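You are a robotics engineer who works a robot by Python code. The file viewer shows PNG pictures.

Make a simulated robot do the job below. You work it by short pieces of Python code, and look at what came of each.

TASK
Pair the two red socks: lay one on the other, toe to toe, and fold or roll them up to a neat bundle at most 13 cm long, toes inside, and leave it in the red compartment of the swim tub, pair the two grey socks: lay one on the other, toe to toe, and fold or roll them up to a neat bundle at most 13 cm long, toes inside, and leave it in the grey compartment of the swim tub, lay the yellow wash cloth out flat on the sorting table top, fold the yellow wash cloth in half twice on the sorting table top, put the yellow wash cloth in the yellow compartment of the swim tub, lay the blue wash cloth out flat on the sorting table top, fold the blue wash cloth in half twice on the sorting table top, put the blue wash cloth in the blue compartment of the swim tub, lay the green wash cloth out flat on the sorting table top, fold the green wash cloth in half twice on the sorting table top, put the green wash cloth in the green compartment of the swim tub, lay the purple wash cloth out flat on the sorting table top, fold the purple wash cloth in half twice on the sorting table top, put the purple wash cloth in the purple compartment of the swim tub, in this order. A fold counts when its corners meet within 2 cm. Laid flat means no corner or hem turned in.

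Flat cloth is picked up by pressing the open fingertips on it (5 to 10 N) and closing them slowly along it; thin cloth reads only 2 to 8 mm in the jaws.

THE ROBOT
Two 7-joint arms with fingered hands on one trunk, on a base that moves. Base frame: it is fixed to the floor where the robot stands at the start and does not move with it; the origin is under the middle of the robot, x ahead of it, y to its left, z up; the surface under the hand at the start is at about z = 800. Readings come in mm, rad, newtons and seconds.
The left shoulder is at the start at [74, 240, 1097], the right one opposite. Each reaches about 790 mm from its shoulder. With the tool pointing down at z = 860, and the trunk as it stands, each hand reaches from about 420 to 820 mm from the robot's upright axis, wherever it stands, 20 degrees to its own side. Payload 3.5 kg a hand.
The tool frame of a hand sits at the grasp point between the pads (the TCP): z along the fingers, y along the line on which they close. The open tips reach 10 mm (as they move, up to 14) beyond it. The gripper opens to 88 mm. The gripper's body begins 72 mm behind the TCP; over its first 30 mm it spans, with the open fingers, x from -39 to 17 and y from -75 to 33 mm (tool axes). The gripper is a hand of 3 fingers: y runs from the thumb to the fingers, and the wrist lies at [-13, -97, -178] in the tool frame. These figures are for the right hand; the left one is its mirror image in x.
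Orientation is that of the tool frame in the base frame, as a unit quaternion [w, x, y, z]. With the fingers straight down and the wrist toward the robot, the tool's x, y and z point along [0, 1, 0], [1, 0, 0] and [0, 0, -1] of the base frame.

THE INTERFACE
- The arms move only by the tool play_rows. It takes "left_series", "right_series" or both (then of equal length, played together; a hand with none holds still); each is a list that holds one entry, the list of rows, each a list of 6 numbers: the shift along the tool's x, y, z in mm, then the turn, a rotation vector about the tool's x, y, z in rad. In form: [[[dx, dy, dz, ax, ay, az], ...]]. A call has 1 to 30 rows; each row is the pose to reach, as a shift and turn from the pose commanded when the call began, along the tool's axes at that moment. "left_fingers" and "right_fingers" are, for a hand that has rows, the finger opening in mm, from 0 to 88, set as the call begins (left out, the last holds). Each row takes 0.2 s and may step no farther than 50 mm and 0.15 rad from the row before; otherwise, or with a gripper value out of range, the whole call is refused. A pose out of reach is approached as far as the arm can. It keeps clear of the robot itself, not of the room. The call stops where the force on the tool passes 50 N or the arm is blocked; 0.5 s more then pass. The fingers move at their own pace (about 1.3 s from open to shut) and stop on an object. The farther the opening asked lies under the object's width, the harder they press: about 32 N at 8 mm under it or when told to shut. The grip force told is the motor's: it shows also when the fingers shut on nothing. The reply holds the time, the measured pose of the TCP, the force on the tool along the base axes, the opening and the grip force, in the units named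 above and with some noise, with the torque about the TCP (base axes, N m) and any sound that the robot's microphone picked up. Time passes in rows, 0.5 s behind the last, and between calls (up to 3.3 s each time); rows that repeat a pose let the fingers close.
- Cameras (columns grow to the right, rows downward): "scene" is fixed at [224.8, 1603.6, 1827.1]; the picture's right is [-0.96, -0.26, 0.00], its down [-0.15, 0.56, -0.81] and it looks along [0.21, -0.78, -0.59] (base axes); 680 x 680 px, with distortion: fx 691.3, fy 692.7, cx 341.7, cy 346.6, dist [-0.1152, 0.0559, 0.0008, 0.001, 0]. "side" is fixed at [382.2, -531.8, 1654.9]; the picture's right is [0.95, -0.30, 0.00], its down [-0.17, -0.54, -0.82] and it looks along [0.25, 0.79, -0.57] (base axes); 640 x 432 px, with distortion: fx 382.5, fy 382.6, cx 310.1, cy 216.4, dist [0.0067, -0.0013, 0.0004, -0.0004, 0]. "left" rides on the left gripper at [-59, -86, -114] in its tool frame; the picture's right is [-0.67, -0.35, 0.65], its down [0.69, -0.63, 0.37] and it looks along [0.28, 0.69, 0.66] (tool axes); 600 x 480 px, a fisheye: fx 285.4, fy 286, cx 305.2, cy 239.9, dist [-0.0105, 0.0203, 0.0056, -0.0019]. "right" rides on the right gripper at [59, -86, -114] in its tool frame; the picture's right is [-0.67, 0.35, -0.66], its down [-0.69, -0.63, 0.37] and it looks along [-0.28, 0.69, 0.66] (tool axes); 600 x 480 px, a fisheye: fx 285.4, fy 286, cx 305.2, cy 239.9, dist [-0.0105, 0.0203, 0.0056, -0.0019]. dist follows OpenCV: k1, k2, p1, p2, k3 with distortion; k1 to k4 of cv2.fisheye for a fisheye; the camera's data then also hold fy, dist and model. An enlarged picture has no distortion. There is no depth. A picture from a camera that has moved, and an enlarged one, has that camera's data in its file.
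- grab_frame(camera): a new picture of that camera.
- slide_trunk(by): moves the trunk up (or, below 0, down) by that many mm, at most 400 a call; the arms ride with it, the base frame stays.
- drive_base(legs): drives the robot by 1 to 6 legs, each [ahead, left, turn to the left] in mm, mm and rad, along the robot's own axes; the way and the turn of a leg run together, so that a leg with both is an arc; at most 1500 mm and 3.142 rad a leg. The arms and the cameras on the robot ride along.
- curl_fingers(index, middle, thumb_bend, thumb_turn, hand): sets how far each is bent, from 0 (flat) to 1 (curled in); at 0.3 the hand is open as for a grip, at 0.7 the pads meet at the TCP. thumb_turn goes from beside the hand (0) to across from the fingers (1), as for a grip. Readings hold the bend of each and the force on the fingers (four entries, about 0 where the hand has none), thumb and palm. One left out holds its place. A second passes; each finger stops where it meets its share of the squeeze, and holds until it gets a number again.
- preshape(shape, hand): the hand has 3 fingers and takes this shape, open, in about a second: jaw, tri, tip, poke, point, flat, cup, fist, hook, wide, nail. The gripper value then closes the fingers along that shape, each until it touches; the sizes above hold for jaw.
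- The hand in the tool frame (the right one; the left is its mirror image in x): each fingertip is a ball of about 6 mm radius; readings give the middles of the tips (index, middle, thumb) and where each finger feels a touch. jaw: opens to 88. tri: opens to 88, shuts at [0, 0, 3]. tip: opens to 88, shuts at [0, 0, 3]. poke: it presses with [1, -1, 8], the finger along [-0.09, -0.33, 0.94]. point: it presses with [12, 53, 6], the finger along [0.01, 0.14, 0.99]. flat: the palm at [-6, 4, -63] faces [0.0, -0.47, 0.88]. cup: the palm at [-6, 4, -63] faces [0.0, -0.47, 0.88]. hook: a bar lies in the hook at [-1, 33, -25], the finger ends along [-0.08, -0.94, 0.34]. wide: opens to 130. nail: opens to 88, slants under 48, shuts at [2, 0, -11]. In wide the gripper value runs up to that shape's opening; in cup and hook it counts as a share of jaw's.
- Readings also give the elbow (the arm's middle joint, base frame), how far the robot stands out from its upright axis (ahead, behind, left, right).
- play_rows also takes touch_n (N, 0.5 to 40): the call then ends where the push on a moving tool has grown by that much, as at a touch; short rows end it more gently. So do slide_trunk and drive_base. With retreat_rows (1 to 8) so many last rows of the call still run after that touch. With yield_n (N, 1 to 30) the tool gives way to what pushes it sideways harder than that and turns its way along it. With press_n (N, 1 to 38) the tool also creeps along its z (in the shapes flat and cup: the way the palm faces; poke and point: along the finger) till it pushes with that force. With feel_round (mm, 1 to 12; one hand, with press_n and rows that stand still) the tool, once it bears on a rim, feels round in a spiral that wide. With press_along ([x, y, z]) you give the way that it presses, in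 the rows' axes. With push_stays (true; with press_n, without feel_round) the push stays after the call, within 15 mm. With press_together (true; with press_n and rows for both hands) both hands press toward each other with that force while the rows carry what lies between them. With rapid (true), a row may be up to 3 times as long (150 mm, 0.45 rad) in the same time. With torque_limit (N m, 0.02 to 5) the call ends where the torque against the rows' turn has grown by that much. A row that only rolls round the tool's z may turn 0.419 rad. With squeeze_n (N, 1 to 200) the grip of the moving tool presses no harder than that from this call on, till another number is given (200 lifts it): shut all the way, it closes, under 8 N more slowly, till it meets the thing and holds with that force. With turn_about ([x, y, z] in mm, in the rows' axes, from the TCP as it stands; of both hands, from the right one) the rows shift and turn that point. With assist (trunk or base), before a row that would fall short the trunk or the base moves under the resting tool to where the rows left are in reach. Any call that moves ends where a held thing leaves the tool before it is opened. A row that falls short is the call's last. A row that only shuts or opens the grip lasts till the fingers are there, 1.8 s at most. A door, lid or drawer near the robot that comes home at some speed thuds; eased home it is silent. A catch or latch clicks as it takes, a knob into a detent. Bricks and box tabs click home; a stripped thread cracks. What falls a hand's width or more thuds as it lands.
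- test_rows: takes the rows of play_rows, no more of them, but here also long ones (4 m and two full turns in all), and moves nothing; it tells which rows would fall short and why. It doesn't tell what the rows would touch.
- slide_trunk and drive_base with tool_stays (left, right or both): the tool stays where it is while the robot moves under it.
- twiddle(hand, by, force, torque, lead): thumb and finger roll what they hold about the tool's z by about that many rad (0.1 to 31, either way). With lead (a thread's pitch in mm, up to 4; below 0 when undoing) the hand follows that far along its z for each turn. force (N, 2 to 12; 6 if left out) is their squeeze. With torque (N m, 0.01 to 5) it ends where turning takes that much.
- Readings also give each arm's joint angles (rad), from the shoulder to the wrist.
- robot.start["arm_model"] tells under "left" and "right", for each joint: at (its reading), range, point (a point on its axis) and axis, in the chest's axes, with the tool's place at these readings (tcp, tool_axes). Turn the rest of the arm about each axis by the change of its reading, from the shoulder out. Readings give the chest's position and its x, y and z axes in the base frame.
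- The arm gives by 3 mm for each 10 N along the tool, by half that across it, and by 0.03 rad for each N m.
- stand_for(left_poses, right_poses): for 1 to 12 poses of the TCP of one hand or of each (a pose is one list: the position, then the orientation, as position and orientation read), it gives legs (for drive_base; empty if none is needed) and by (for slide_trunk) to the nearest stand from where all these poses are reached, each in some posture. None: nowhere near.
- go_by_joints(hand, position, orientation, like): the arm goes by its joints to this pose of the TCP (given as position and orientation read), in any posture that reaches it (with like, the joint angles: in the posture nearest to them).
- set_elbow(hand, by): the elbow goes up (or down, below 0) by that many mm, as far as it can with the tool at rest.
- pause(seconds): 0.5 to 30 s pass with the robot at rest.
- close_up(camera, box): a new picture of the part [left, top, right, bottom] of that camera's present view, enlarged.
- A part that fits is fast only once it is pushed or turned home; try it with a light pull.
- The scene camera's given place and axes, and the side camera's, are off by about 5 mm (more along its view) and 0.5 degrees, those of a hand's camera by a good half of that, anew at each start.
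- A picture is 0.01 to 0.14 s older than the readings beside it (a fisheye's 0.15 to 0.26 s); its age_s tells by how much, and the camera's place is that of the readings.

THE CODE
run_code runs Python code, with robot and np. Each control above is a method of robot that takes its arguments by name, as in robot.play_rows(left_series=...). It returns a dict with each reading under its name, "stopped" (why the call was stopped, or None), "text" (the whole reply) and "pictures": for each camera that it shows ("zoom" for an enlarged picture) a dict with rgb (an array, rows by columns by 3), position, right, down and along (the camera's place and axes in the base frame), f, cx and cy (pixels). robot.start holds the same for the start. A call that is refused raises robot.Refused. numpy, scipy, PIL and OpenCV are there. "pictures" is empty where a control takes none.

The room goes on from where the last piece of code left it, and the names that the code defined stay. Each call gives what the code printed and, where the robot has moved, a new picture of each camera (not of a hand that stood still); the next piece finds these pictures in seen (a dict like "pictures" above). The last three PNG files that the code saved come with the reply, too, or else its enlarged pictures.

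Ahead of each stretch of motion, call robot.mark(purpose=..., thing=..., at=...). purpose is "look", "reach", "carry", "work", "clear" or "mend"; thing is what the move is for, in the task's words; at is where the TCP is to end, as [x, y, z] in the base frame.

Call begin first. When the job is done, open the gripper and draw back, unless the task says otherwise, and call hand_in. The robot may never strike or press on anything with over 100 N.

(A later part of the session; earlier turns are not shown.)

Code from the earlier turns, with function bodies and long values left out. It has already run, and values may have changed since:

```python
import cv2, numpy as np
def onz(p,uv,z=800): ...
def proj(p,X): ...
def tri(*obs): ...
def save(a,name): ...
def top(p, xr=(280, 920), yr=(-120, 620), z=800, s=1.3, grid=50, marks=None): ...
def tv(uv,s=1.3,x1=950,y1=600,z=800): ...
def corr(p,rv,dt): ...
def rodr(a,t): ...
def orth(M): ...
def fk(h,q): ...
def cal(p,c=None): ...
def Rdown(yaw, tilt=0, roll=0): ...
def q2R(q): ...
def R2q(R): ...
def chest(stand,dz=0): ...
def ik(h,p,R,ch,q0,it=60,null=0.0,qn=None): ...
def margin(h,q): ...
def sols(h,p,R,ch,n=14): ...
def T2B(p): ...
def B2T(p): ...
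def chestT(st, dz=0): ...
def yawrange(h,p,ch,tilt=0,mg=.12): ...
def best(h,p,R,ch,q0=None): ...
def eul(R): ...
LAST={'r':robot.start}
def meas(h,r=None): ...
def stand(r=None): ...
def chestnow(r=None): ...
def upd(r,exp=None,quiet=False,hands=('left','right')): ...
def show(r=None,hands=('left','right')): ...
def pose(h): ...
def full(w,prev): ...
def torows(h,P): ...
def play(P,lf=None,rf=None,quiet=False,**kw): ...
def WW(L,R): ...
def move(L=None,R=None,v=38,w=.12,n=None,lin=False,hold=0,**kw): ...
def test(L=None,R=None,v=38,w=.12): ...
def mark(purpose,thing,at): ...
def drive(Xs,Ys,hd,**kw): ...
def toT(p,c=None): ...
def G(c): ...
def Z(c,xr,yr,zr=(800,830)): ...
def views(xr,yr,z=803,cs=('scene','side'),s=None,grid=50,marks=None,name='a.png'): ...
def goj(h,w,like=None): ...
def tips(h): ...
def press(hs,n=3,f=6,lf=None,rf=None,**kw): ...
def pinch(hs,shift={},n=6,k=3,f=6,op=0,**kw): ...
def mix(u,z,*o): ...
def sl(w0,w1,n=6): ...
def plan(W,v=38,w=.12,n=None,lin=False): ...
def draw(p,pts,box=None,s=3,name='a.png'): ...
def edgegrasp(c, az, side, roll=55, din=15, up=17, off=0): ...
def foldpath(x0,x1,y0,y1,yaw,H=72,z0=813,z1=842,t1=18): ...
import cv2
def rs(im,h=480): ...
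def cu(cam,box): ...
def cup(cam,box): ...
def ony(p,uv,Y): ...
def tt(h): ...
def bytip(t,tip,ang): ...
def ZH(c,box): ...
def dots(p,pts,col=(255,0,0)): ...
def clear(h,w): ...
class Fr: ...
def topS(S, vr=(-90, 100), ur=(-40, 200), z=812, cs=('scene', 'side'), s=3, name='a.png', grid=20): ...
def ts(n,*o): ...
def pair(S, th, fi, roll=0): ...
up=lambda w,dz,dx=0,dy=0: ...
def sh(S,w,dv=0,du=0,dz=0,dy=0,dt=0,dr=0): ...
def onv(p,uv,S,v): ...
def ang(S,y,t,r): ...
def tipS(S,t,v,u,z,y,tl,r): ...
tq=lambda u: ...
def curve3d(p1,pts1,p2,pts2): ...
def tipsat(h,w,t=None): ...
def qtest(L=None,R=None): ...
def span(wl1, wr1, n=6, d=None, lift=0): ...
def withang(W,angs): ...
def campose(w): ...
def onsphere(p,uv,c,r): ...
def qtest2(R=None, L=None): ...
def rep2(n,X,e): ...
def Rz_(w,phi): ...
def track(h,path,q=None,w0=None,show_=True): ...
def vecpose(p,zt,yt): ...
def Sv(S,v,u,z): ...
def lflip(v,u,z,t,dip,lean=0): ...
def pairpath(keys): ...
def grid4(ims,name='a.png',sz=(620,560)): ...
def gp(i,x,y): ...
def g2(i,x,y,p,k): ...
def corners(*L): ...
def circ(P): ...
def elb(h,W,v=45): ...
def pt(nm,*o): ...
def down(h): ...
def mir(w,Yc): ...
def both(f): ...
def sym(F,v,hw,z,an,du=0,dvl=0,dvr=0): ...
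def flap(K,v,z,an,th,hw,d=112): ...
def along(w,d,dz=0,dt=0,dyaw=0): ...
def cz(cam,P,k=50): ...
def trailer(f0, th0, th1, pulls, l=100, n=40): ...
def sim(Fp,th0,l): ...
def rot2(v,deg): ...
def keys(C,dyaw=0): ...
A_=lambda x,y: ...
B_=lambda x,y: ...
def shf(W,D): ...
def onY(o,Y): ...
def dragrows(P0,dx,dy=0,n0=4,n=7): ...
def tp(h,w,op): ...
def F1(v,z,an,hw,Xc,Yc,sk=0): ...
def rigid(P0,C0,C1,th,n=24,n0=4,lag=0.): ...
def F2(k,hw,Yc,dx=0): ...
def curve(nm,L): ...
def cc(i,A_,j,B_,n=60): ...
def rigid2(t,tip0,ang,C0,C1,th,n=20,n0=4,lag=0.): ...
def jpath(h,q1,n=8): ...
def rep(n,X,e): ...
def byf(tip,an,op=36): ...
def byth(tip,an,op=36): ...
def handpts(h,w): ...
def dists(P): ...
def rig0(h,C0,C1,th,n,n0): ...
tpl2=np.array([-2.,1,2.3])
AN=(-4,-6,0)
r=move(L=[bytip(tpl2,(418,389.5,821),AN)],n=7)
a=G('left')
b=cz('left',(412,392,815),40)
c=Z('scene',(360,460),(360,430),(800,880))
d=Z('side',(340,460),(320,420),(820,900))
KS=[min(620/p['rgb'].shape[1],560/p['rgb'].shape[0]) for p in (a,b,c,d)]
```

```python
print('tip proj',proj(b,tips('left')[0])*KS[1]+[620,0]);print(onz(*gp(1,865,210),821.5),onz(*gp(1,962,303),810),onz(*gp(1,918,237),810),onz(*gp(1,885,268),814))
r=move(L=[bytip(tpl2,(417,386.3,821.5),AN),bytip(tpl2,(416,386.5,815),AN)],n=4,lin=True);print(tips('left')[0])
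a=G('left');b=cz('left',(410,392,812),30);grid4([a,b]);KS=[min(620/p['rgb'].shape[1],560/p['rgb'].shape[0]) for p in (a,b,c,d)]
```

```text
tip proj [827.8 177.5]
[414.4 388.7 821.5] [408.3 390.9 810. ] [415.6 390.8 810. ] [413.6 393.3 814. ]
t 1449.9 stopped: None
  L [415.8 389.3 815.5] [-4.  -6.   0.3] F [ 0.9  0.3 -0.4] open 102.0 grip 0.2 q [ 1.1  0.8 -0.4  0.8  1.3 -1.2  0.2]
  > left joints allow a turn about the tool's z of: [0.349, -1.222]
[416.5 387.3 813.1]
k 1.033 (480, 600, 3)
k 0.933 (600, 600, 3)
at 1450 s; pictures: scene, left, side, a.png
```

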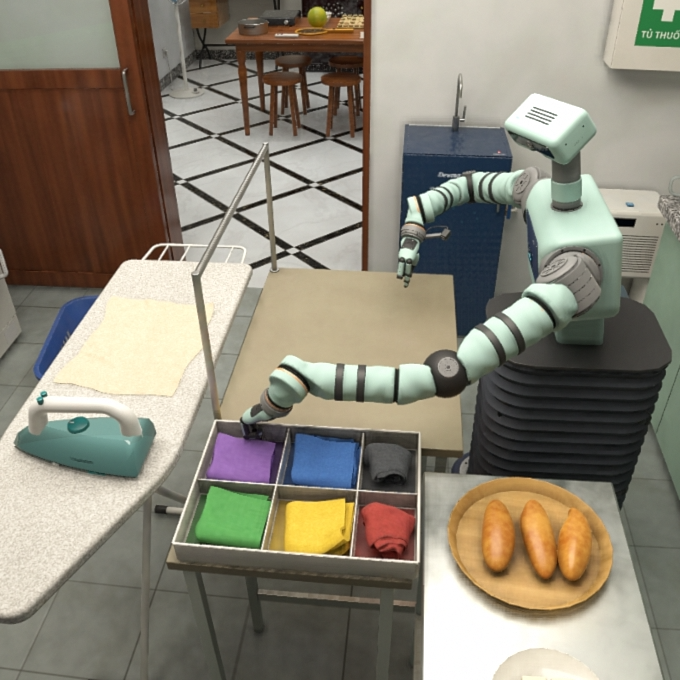

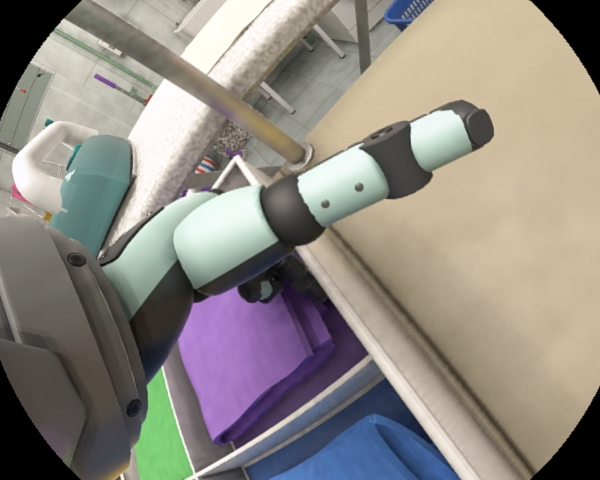

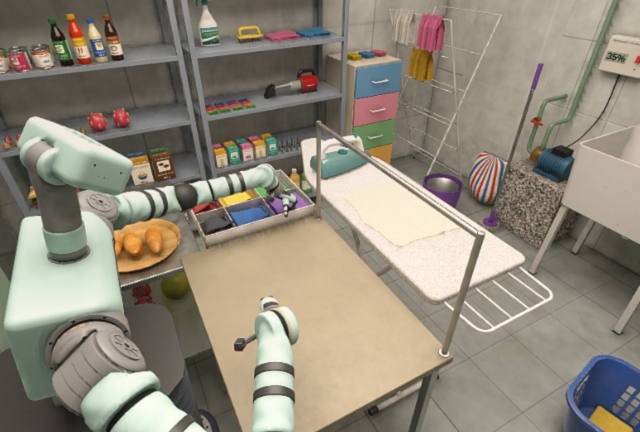

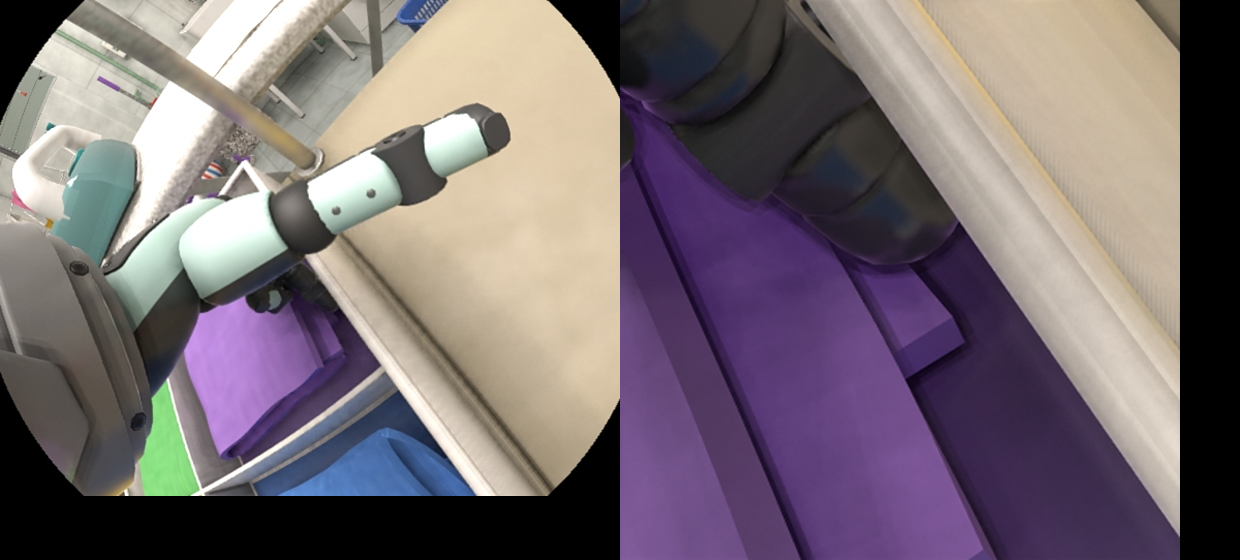

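```python
mark('work','purple wash cloth',bytip(tpl2,(374,388,813),AN))
P0=pose('left');P0[1]+=.6
r=play({'left':dragrows(P0,-22,0,4,6)},press_n=3,press_along=down('left'));print(tips('left')[0])
a=G('left');b=cz('left',(385,395,812),40);c=Z('scene',(360,530),(360,540),(800,860));d=Z('scene',(360,425),(375,430),(803,830))
grid4([a,b,c,d]);KS=[min(620/p['rgb'].shape[1],560/p['rgb'].shape[0]) for p in (a,b,c,d)]
```

```text
t 1452.2 stopped: None
  L [395.5 389.1 813.4] [-4.  -5.9  0.4] F [2.  1.2 3.5] open 102.0 grip 1.8 q [ 1.   0.9 -0.4  1.   1.3 -1.3  0.3]
  > left joints allow a turn about the tool's z of: [0.524, -1.396]
[396.1 387.1 811. ]
k 1.033 (480, 600, 3)
k 0.933 (600, 600, 3)
k 0.824 (680, 680, 3)
k 0.824 (680, 680, 3)
at 1452 s; pictures: scene, left, side, a.png
```

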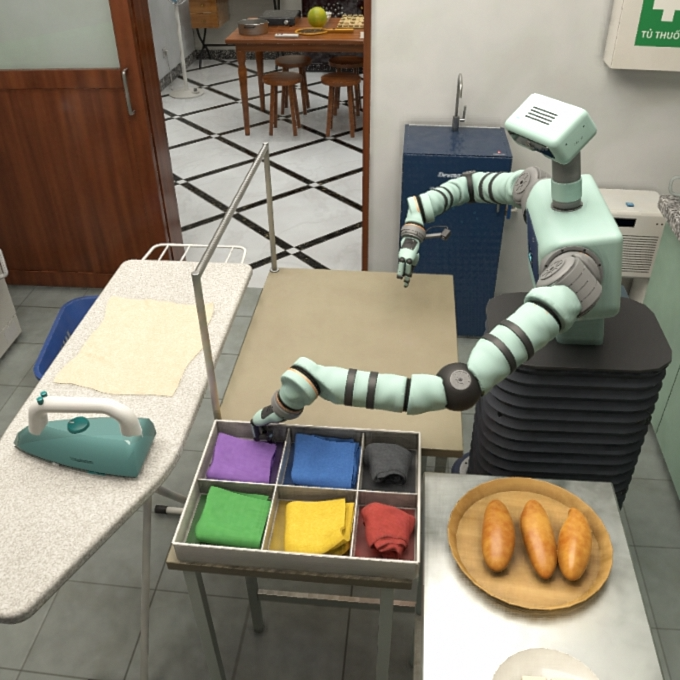

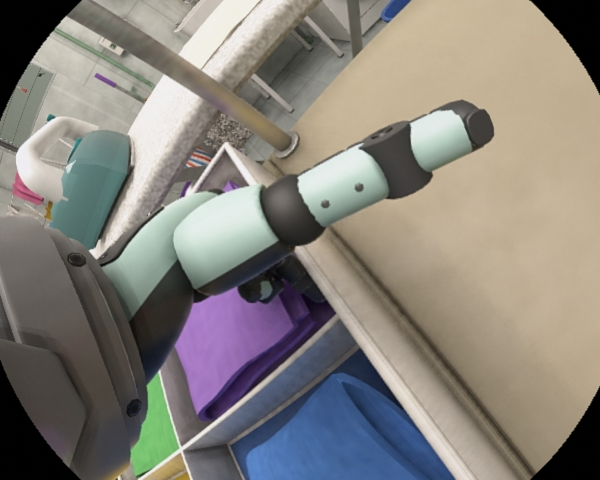

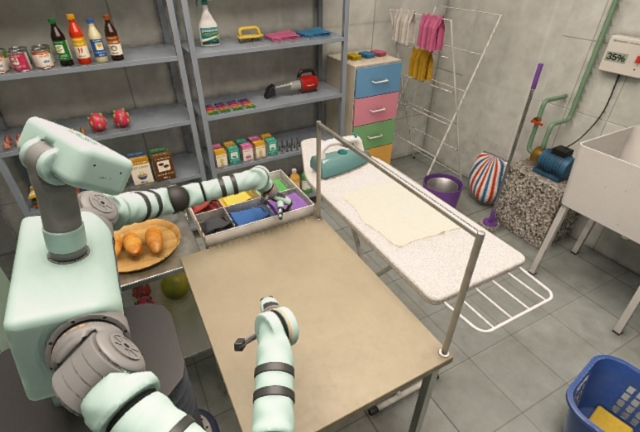

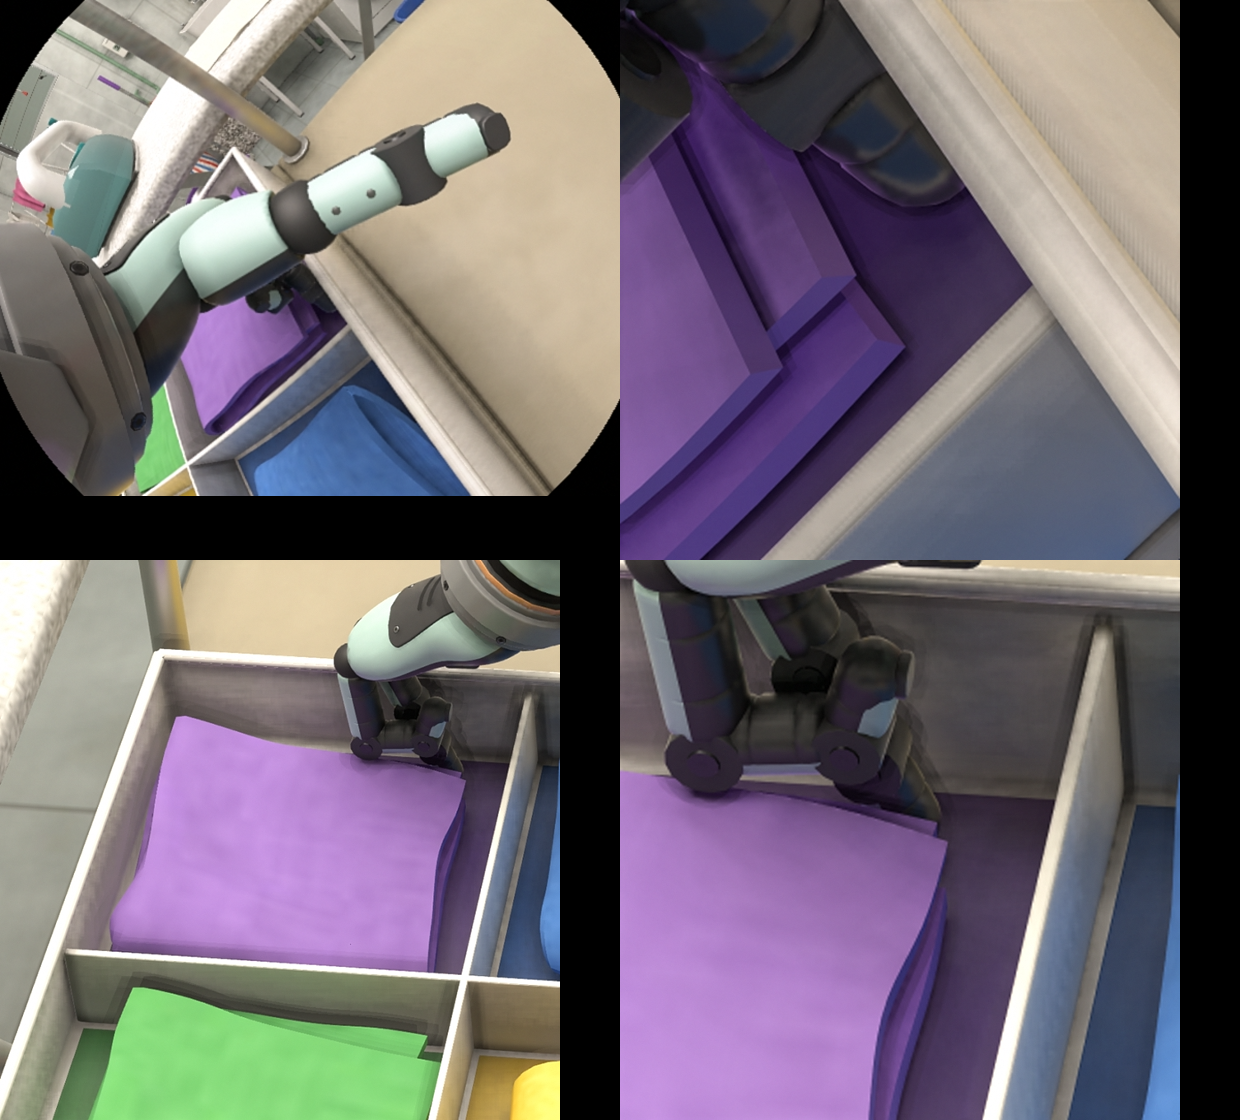

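```python
mark('mend','purple wash cloth',bytip(tpl2,(420,388,830),AN))
r=move(L=[bytip(tpl2,(397,386,822),AN),bytip(tpl2,(412,388,832),(0,-2,0)),bytip(tpl2,(424,389,832),(8,3,0))],v=12,w=.08);print(tips('left')[0])
a=G('left');b=cz('left',(400,398,812),36);c=Z('scene',(360,530),(360,540),(800,860));d=Z('scene',(360,425),(375,430),(803,830))
grid4([a,b,c,d]);KS=[min(620/p['rgb'].shape[1],560/p['rgb'].shape[0]) for p in (a,b,c,d)]
save(top(b,(375,440),(375,420),811,12,5),'c.png')
```

```text
t 1453.9 stopped: None
  L [422.9 390.3 834.3] [ 8.2  3.1 -0.2] F [-0.7 -0.3  0.6] open 102.0 grip 0.1 q [ 1.   0.9 -0.4  1.   1.1 -1.2  0.6]
  > left joints allow a turn about the tool's z of: [0.698, -1.222]
[424.3 388.5 832.1]
k 1.033 (480, 600, 3)
k 0.933 (600, 600, 3)
k 0.824 (680, 680, 3)
k 0.824 (680, 680, 3)
at 1454 s; pictures: scene, left, side, a.png, c.png
```

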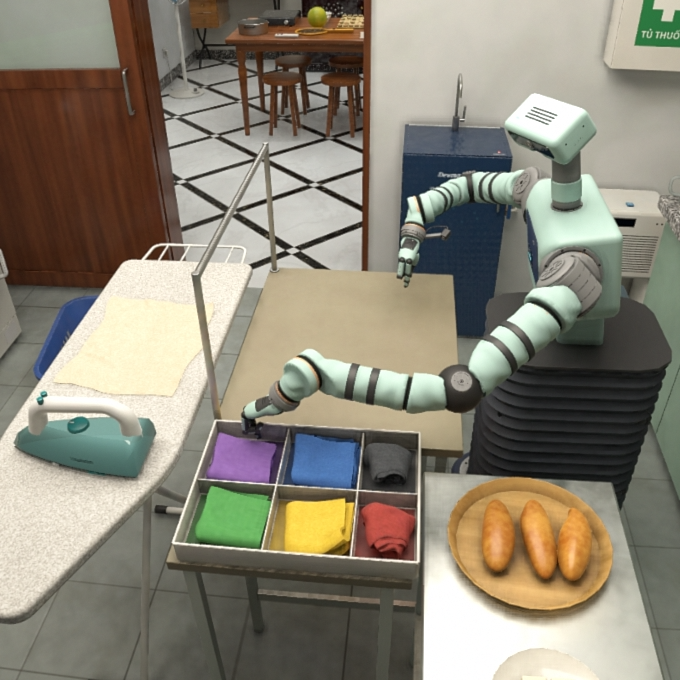

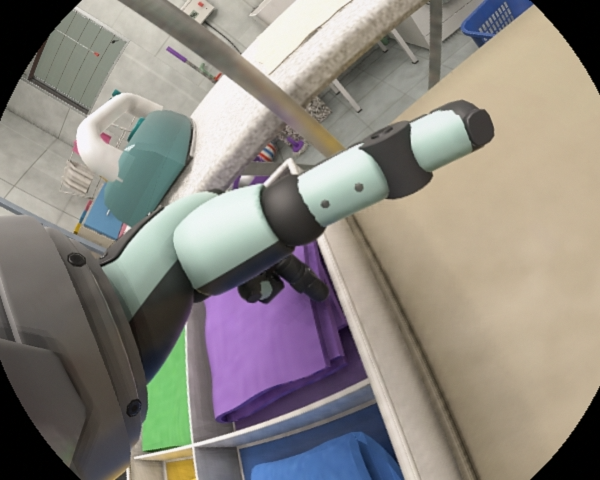

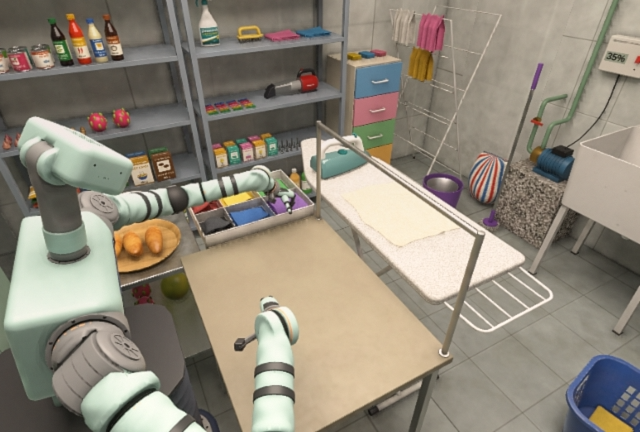

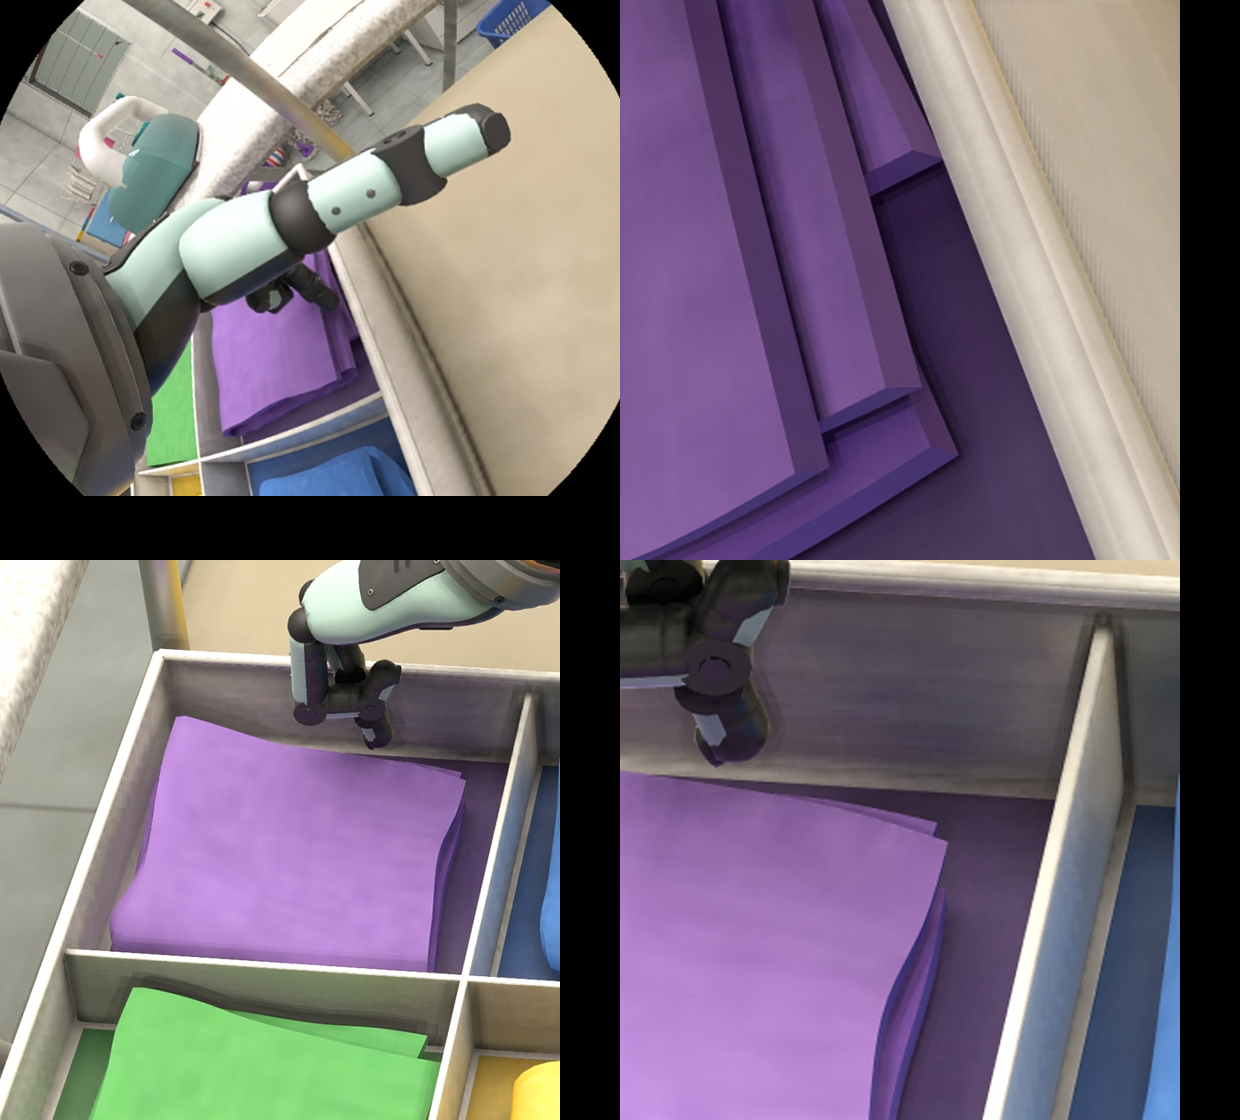

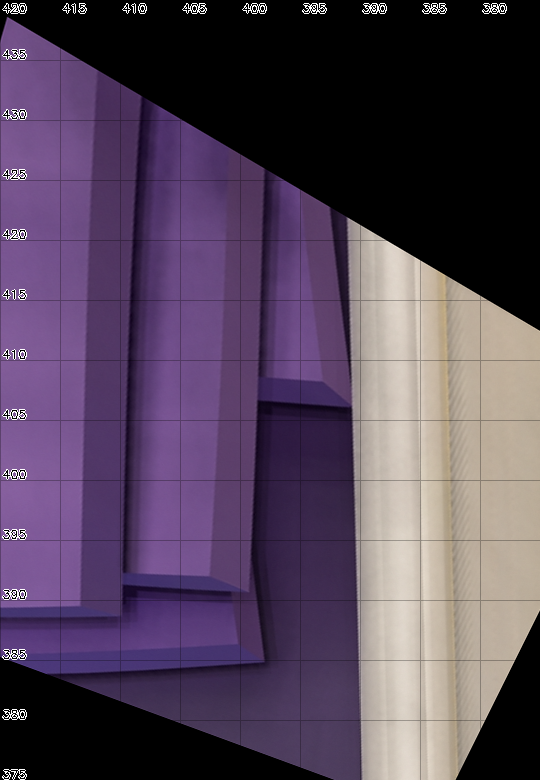

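```python
AN=(-6,0,0)
r=move(L=[bytip(tpl2,(418,385,826),AN),bytip(tpl2,(416,385,817.5),AN)],v=8,w=.08,quiet=True);print(tips('left')[0])
dz=816.6-tips('left')[0][2];P0=pose('left')
r=move(L=[tuple(P0+[0,3,dz,0,0,0]),tuple(P0+[0,11,dz,0,0,0])],n=5,lin=True);print(tips('left')[0])
a=G('left');b=cz('left',(405,398,812),32);c=Z('scene',(360,530),(360,540),(800,860));d=Z('scene',(360,425),(375,430),(803,830))
grid4([a,b,c,d]);KS=[min(620/p['rgb'].shape[1],560/p['rgb'].shape[0]) for p in (a,b,c,d)]
```

```text
[415.2 383.4 818. ]
t 1456.6 stopped: None
  L [415.3 397.9 818.4] [-6.  -0.3  0. ] F [ 0.6 -0.3  0.7] open 102.1 grip 0.1 q [ 1.   0.8 -0.4  0.9  1.3 -1.1  0.2]
  > left joints allow a turn about the tool's z of: [0.349, -1.396]
[416.1 395.8 816.1]
k 1.033 (480, 600, 3)
k 0.933 (600, 600, 3)
k 0.824 (680, 680, 3)
k 0.824 (680, 680, 3)
at 1457 s; pictures: scene, left, side, a.png
```

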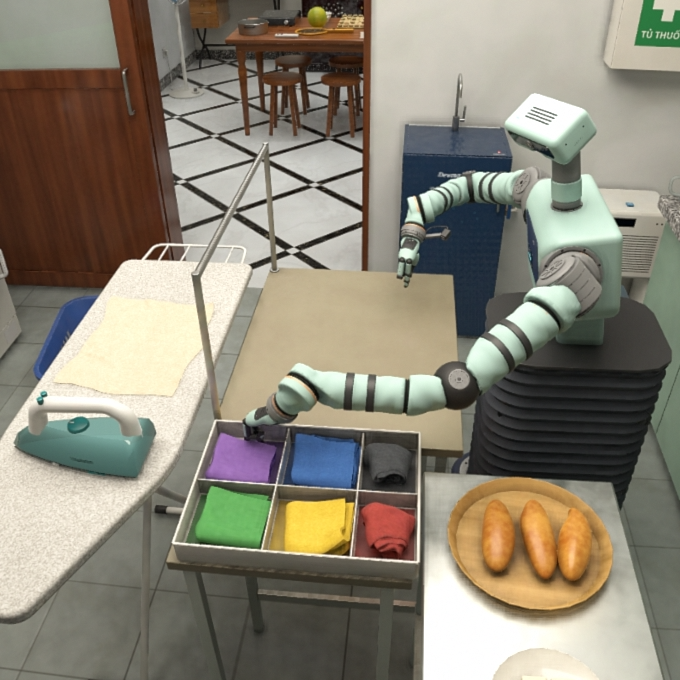

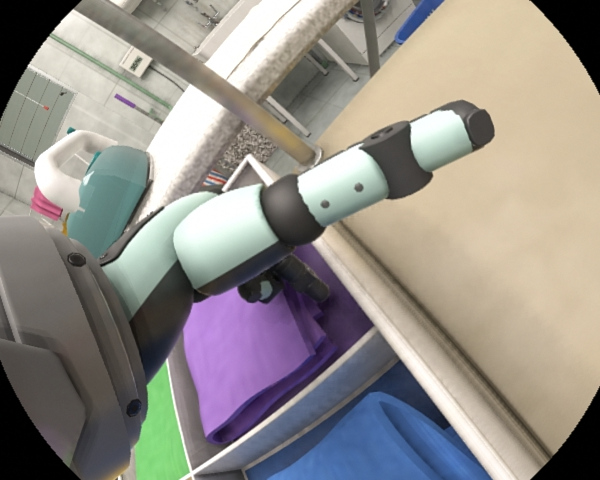

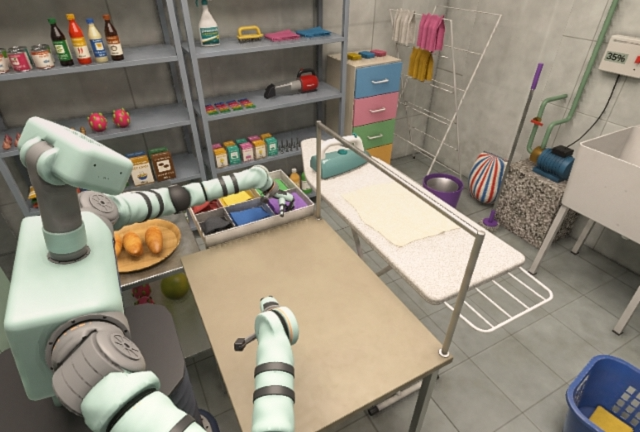

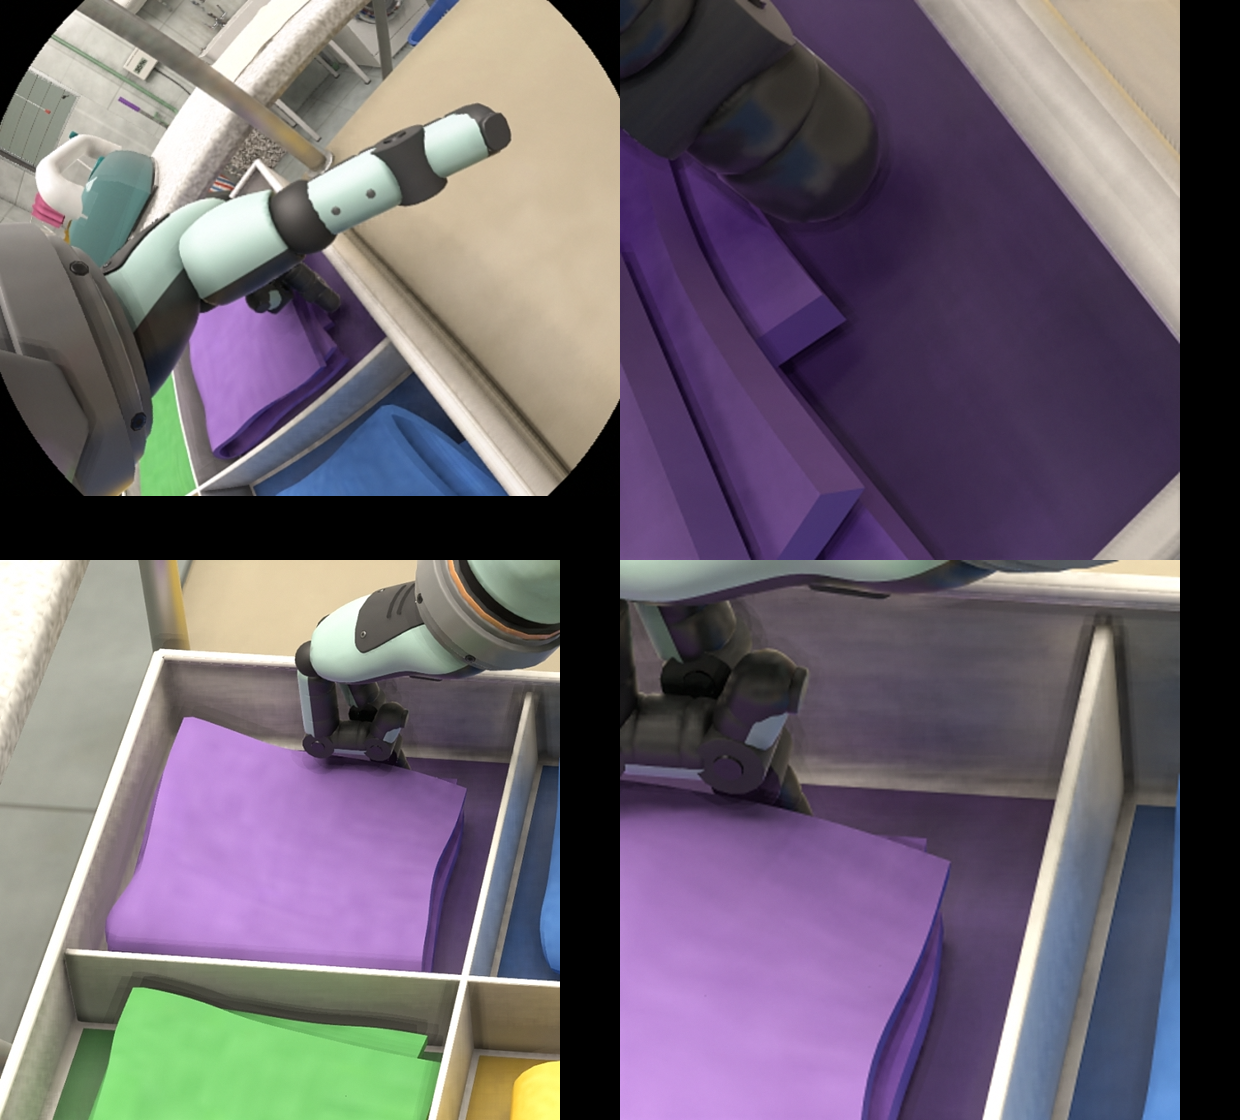

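```python
print('T2',onz(*gp(1,822,293),810),onz(*gp(1,765,215),810),'T3',onz(*gp(1,818,493),816),onz(*gp(1,690,270),815),onz(*gp(1,650,190),815))
print('ball',onz(*gp(1,815,160),816),onz(*gp(1,760,200),816),onz(*gp(1,872,118),816),proj(b,tips('left')[0])*KS[1]+[620,0],b['position'])
for z in (820,824,828,832): print(z,onz(*gp(1,672,158),z),onz(*gp(1,795,45),z))
e=cz('left',(420,402,820),40);im=np.clip((e['rgb']/255.)**.55*255,0,255).astype(np.uint8);save(cv2.resize(im,None,fx=1.6,fy=1.6,interpolation=cv2.INTER_CUBIC),'b.png')
s=Z('side',(380,480),(385,420),(815,860));save(s['rgb'],'c.png')
s=Z('scene',(380,520),(490,535),(803,840));save(s['rgb'],'d.png')
```

```text
T2 [409.8 404.8 810. ] [418.5 405.4 810. ] T3 [394.9 410.2 816. ] [416.5 410.8 815. ] [424.7 410.4 815. ]
ball [414.  396.9 816. ] [415.2 402.3 816. ] [412.7 391.3 816. ] [810.4 130.4] [324.  348.1 934.2]
820 [420.9 404.8 820. ] [419.3 391.5 820. ]
824 [417.5 402.8 824. ] [416. 390. 824.]
828 [414.1 400.8 828. ] [412.7 388.5 828. ]
832 [410.7 398.9 832. ] [409.3 386.9 832. ]
at 1457 s; pictures: b.png, c.png, d.png
```

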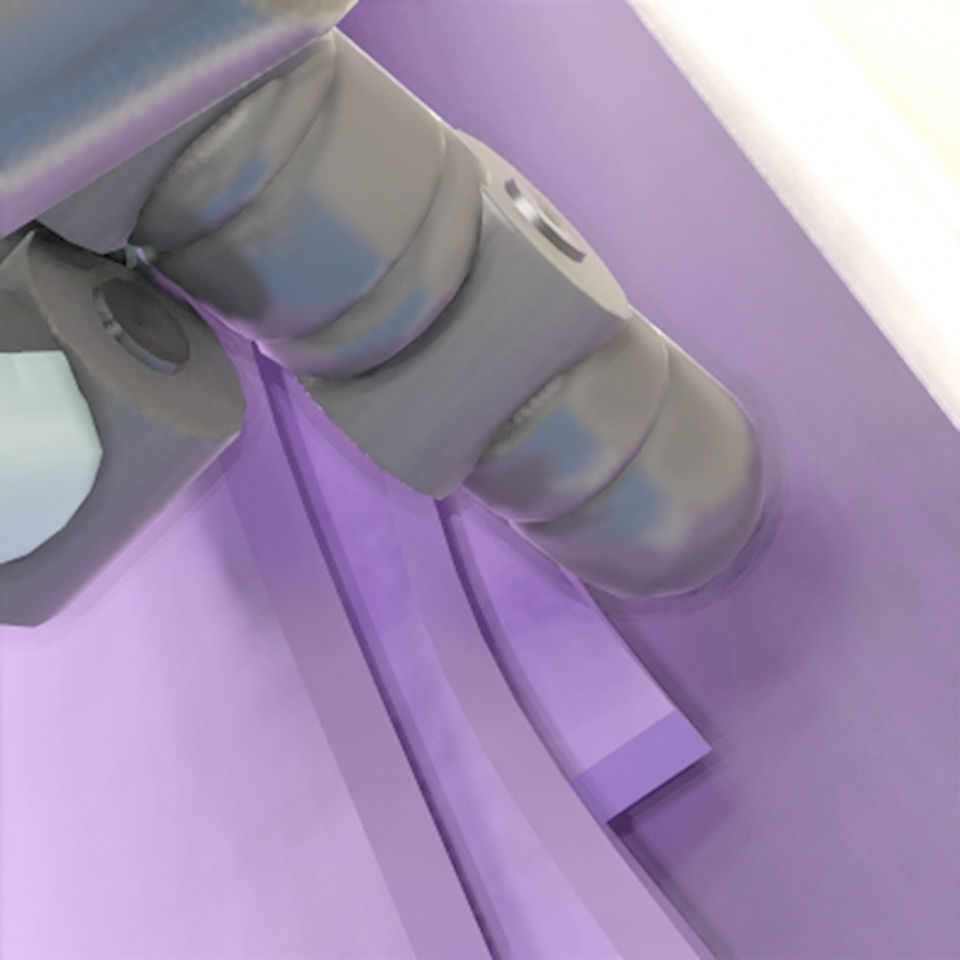

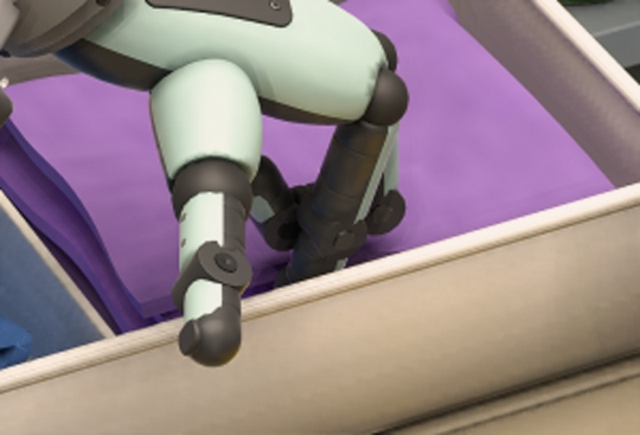

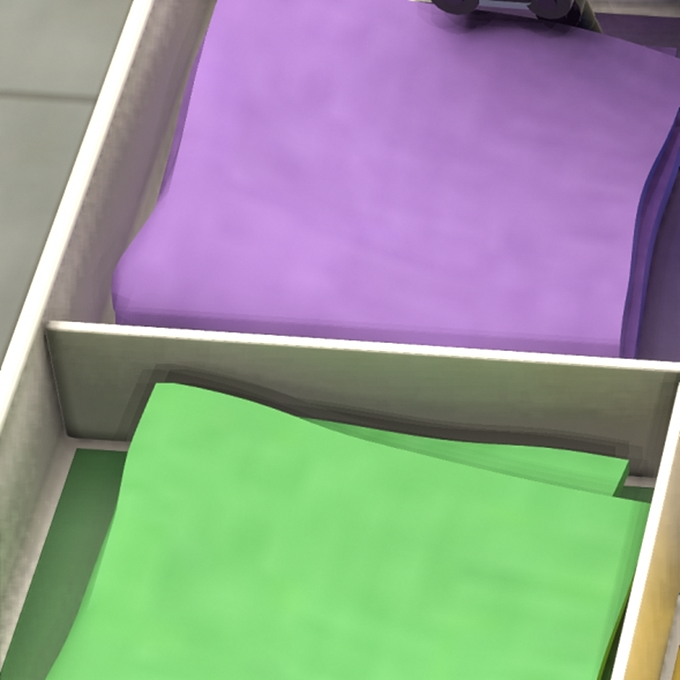

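```python
P0=pose('left')
r=move(L=[tuple(P0+[0,-1.5,6,0,0,0]),tuple(P0+[1,4,12,0,0,0]),tuple(P0+[1,8.5,11,0,0,0])],n=5,lin=True);print(tips('left')[0])
a=G('left');b=cz('left',(410,406,812),32);grid4([a,b]);KS=[min(620/p['rgb'].shape[1],560/p['rgb'].shape[0]) for p in (a,b,c,d)]
save(top(b,(385,440),(390,425),811,14,5),'c.png')
```

```text
t 1457.9 stopped: None
  L [417.  405.4 829.4] [-6.  -0.3  0. ] F [ 0.1 -0.7 -0.4] open 102.1 grip 0.0 q [ 1.   0.9 -0.4  0.9  1.4 -1.2  0.2]
  > left joints allow a turn about the tool's z of: [0.349, -1.396]
[417.7 403.4 827.1]
k 1.033 (480, 600, 3)
k 0.933 (600, 600, 3)
at 1458 s; pictures: scene, left, side, a.png, c.png
```

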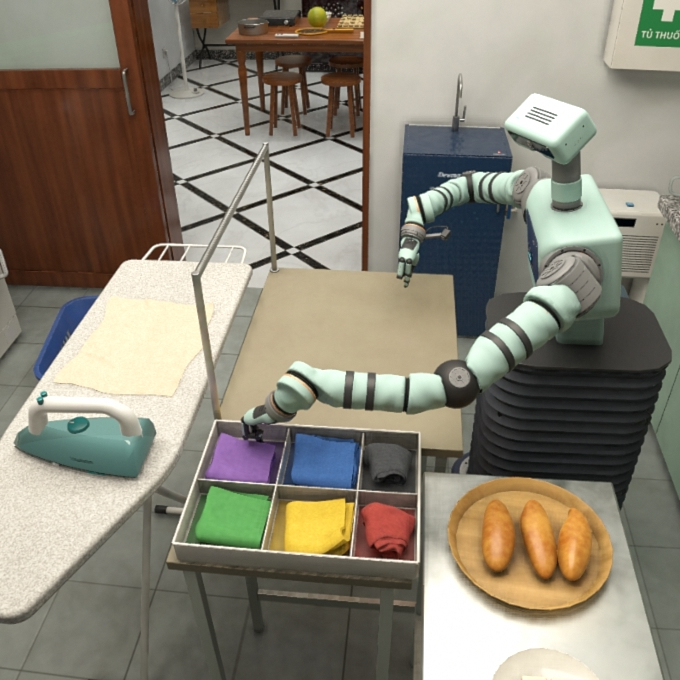

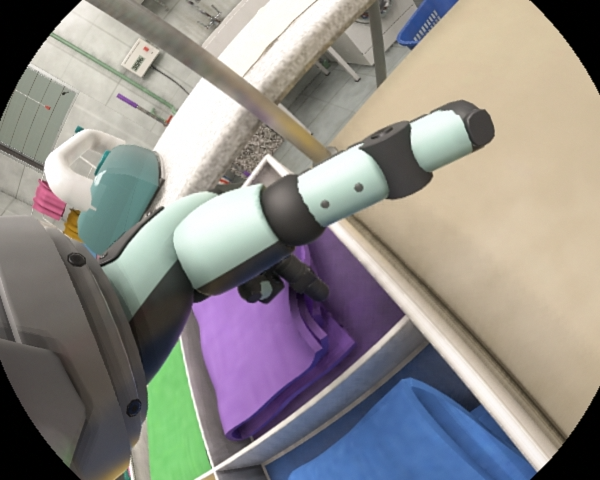

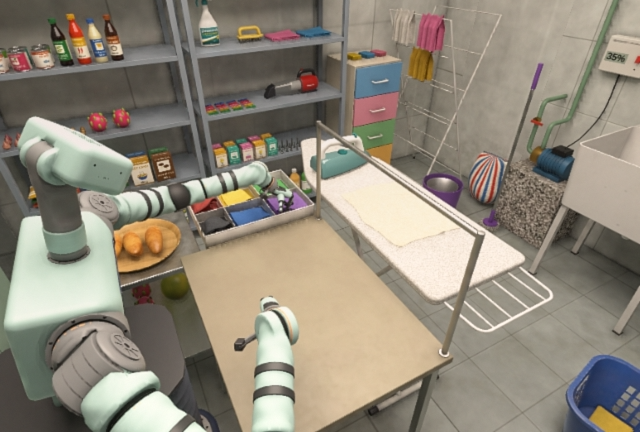

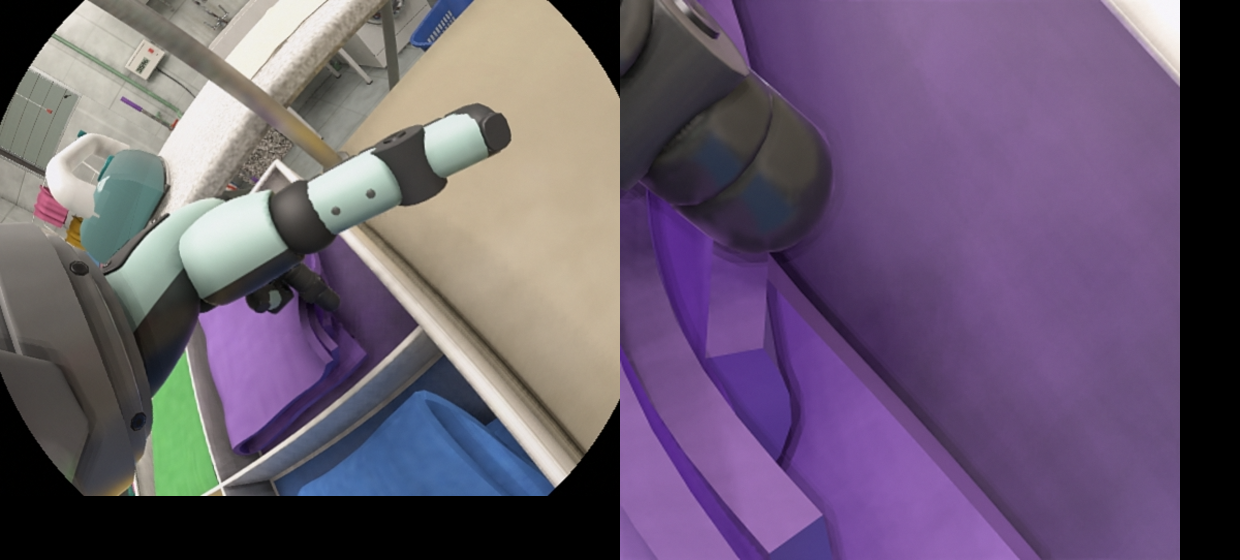

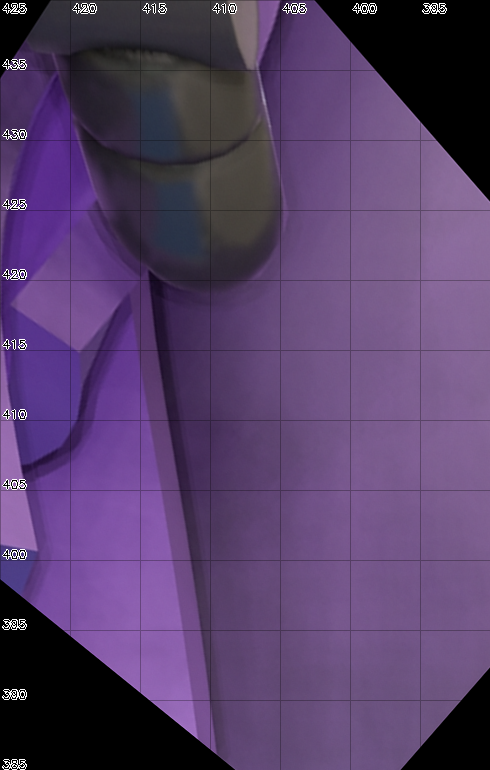

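```python
e=cz('left',(408,412,818),55);im=np.clip((e['rgb']/255.)**.6*255,0,255).astype(np.uint8);save(cv2.resize(im,None,fx=1.6,fy=1.6,interpolation=cv2.INTER_CUBIC),'b.png')
s=Z('side',(370,500),(390,430),(810,860));save(s['rgb'],'c.png')
t=Z('scene',(360,530),(360,540),(800,860));save(t['rgb'],'d.png')
```

```text
at 1458 s; pictures: b.png, c.png, d.png
```

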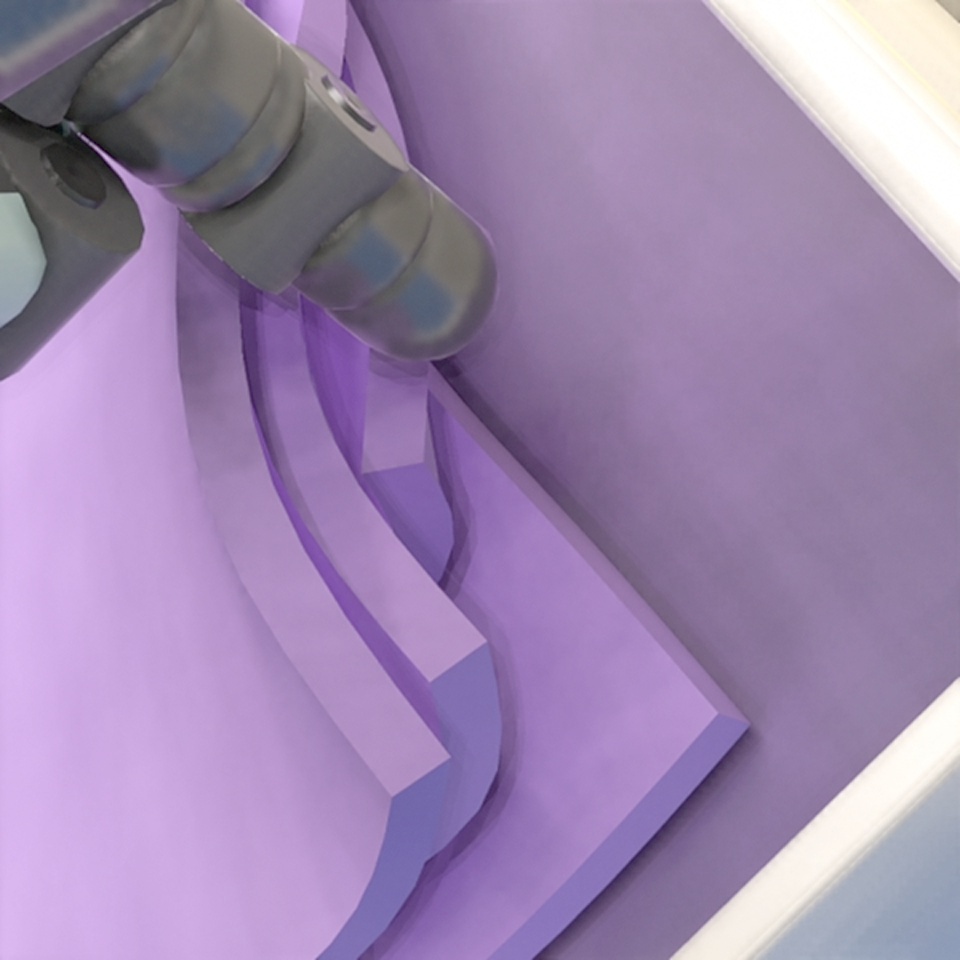

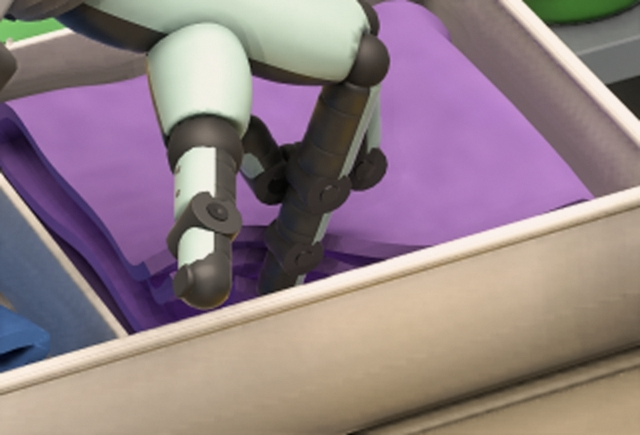

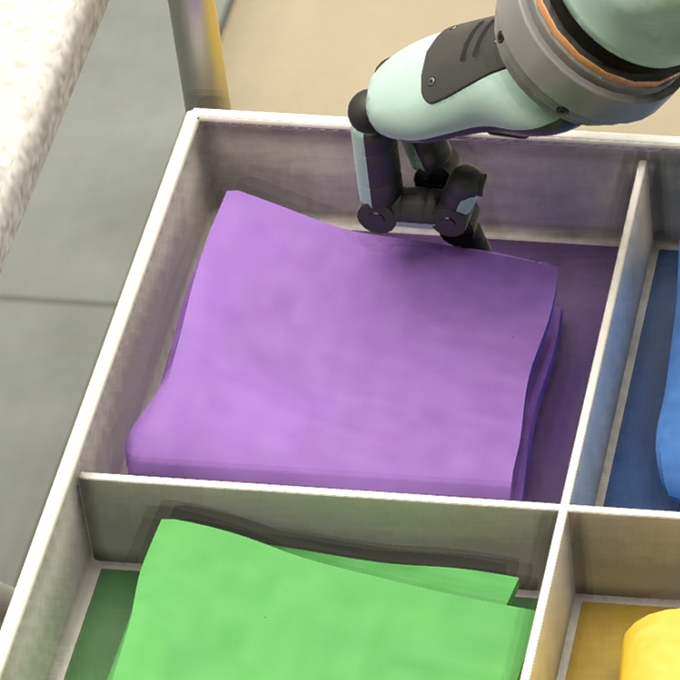

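```python
mark('work','purple wash cloth',bytip(tpl2,(395,404,825),AN))
P0=pose('left')
r=move(L=[tuple(P0+[-15,1.5,-1,0,0,0])],n=5);print(tips('left')[0])
def lk(P=(398,412,818),k=55):
    global e,t
    e=cz('left',P,k);im=np.clip((e['rgb']/255.)**.6*255,0,255).astype(np.uint8);save(cv2.resize(im,None,fx=1.5,fy=1.5,interpolation=cv2.INTER_CUBIC),'b.png')
    t=Z('scene',(360,530),(360,540),(800,860));save(t['rgb'],'d.png')
lk()
```

```text
t 1459.2 stopped: None
  L [400.4 407.4 829.8] [-6.  -0.3  0.2] F [-0.5 -0.7  0. ] open 102.2 grip 0.0 q [ 0.9  0.9 -0.4  1.   1.4 -1.2  0.2]
  > left joints allow a turn about the tool's z of: [0.524, -1.571]
[401.1 405.4 827.5]
at 1459 s; pictures: scene, left, side, b.png, d.png
```

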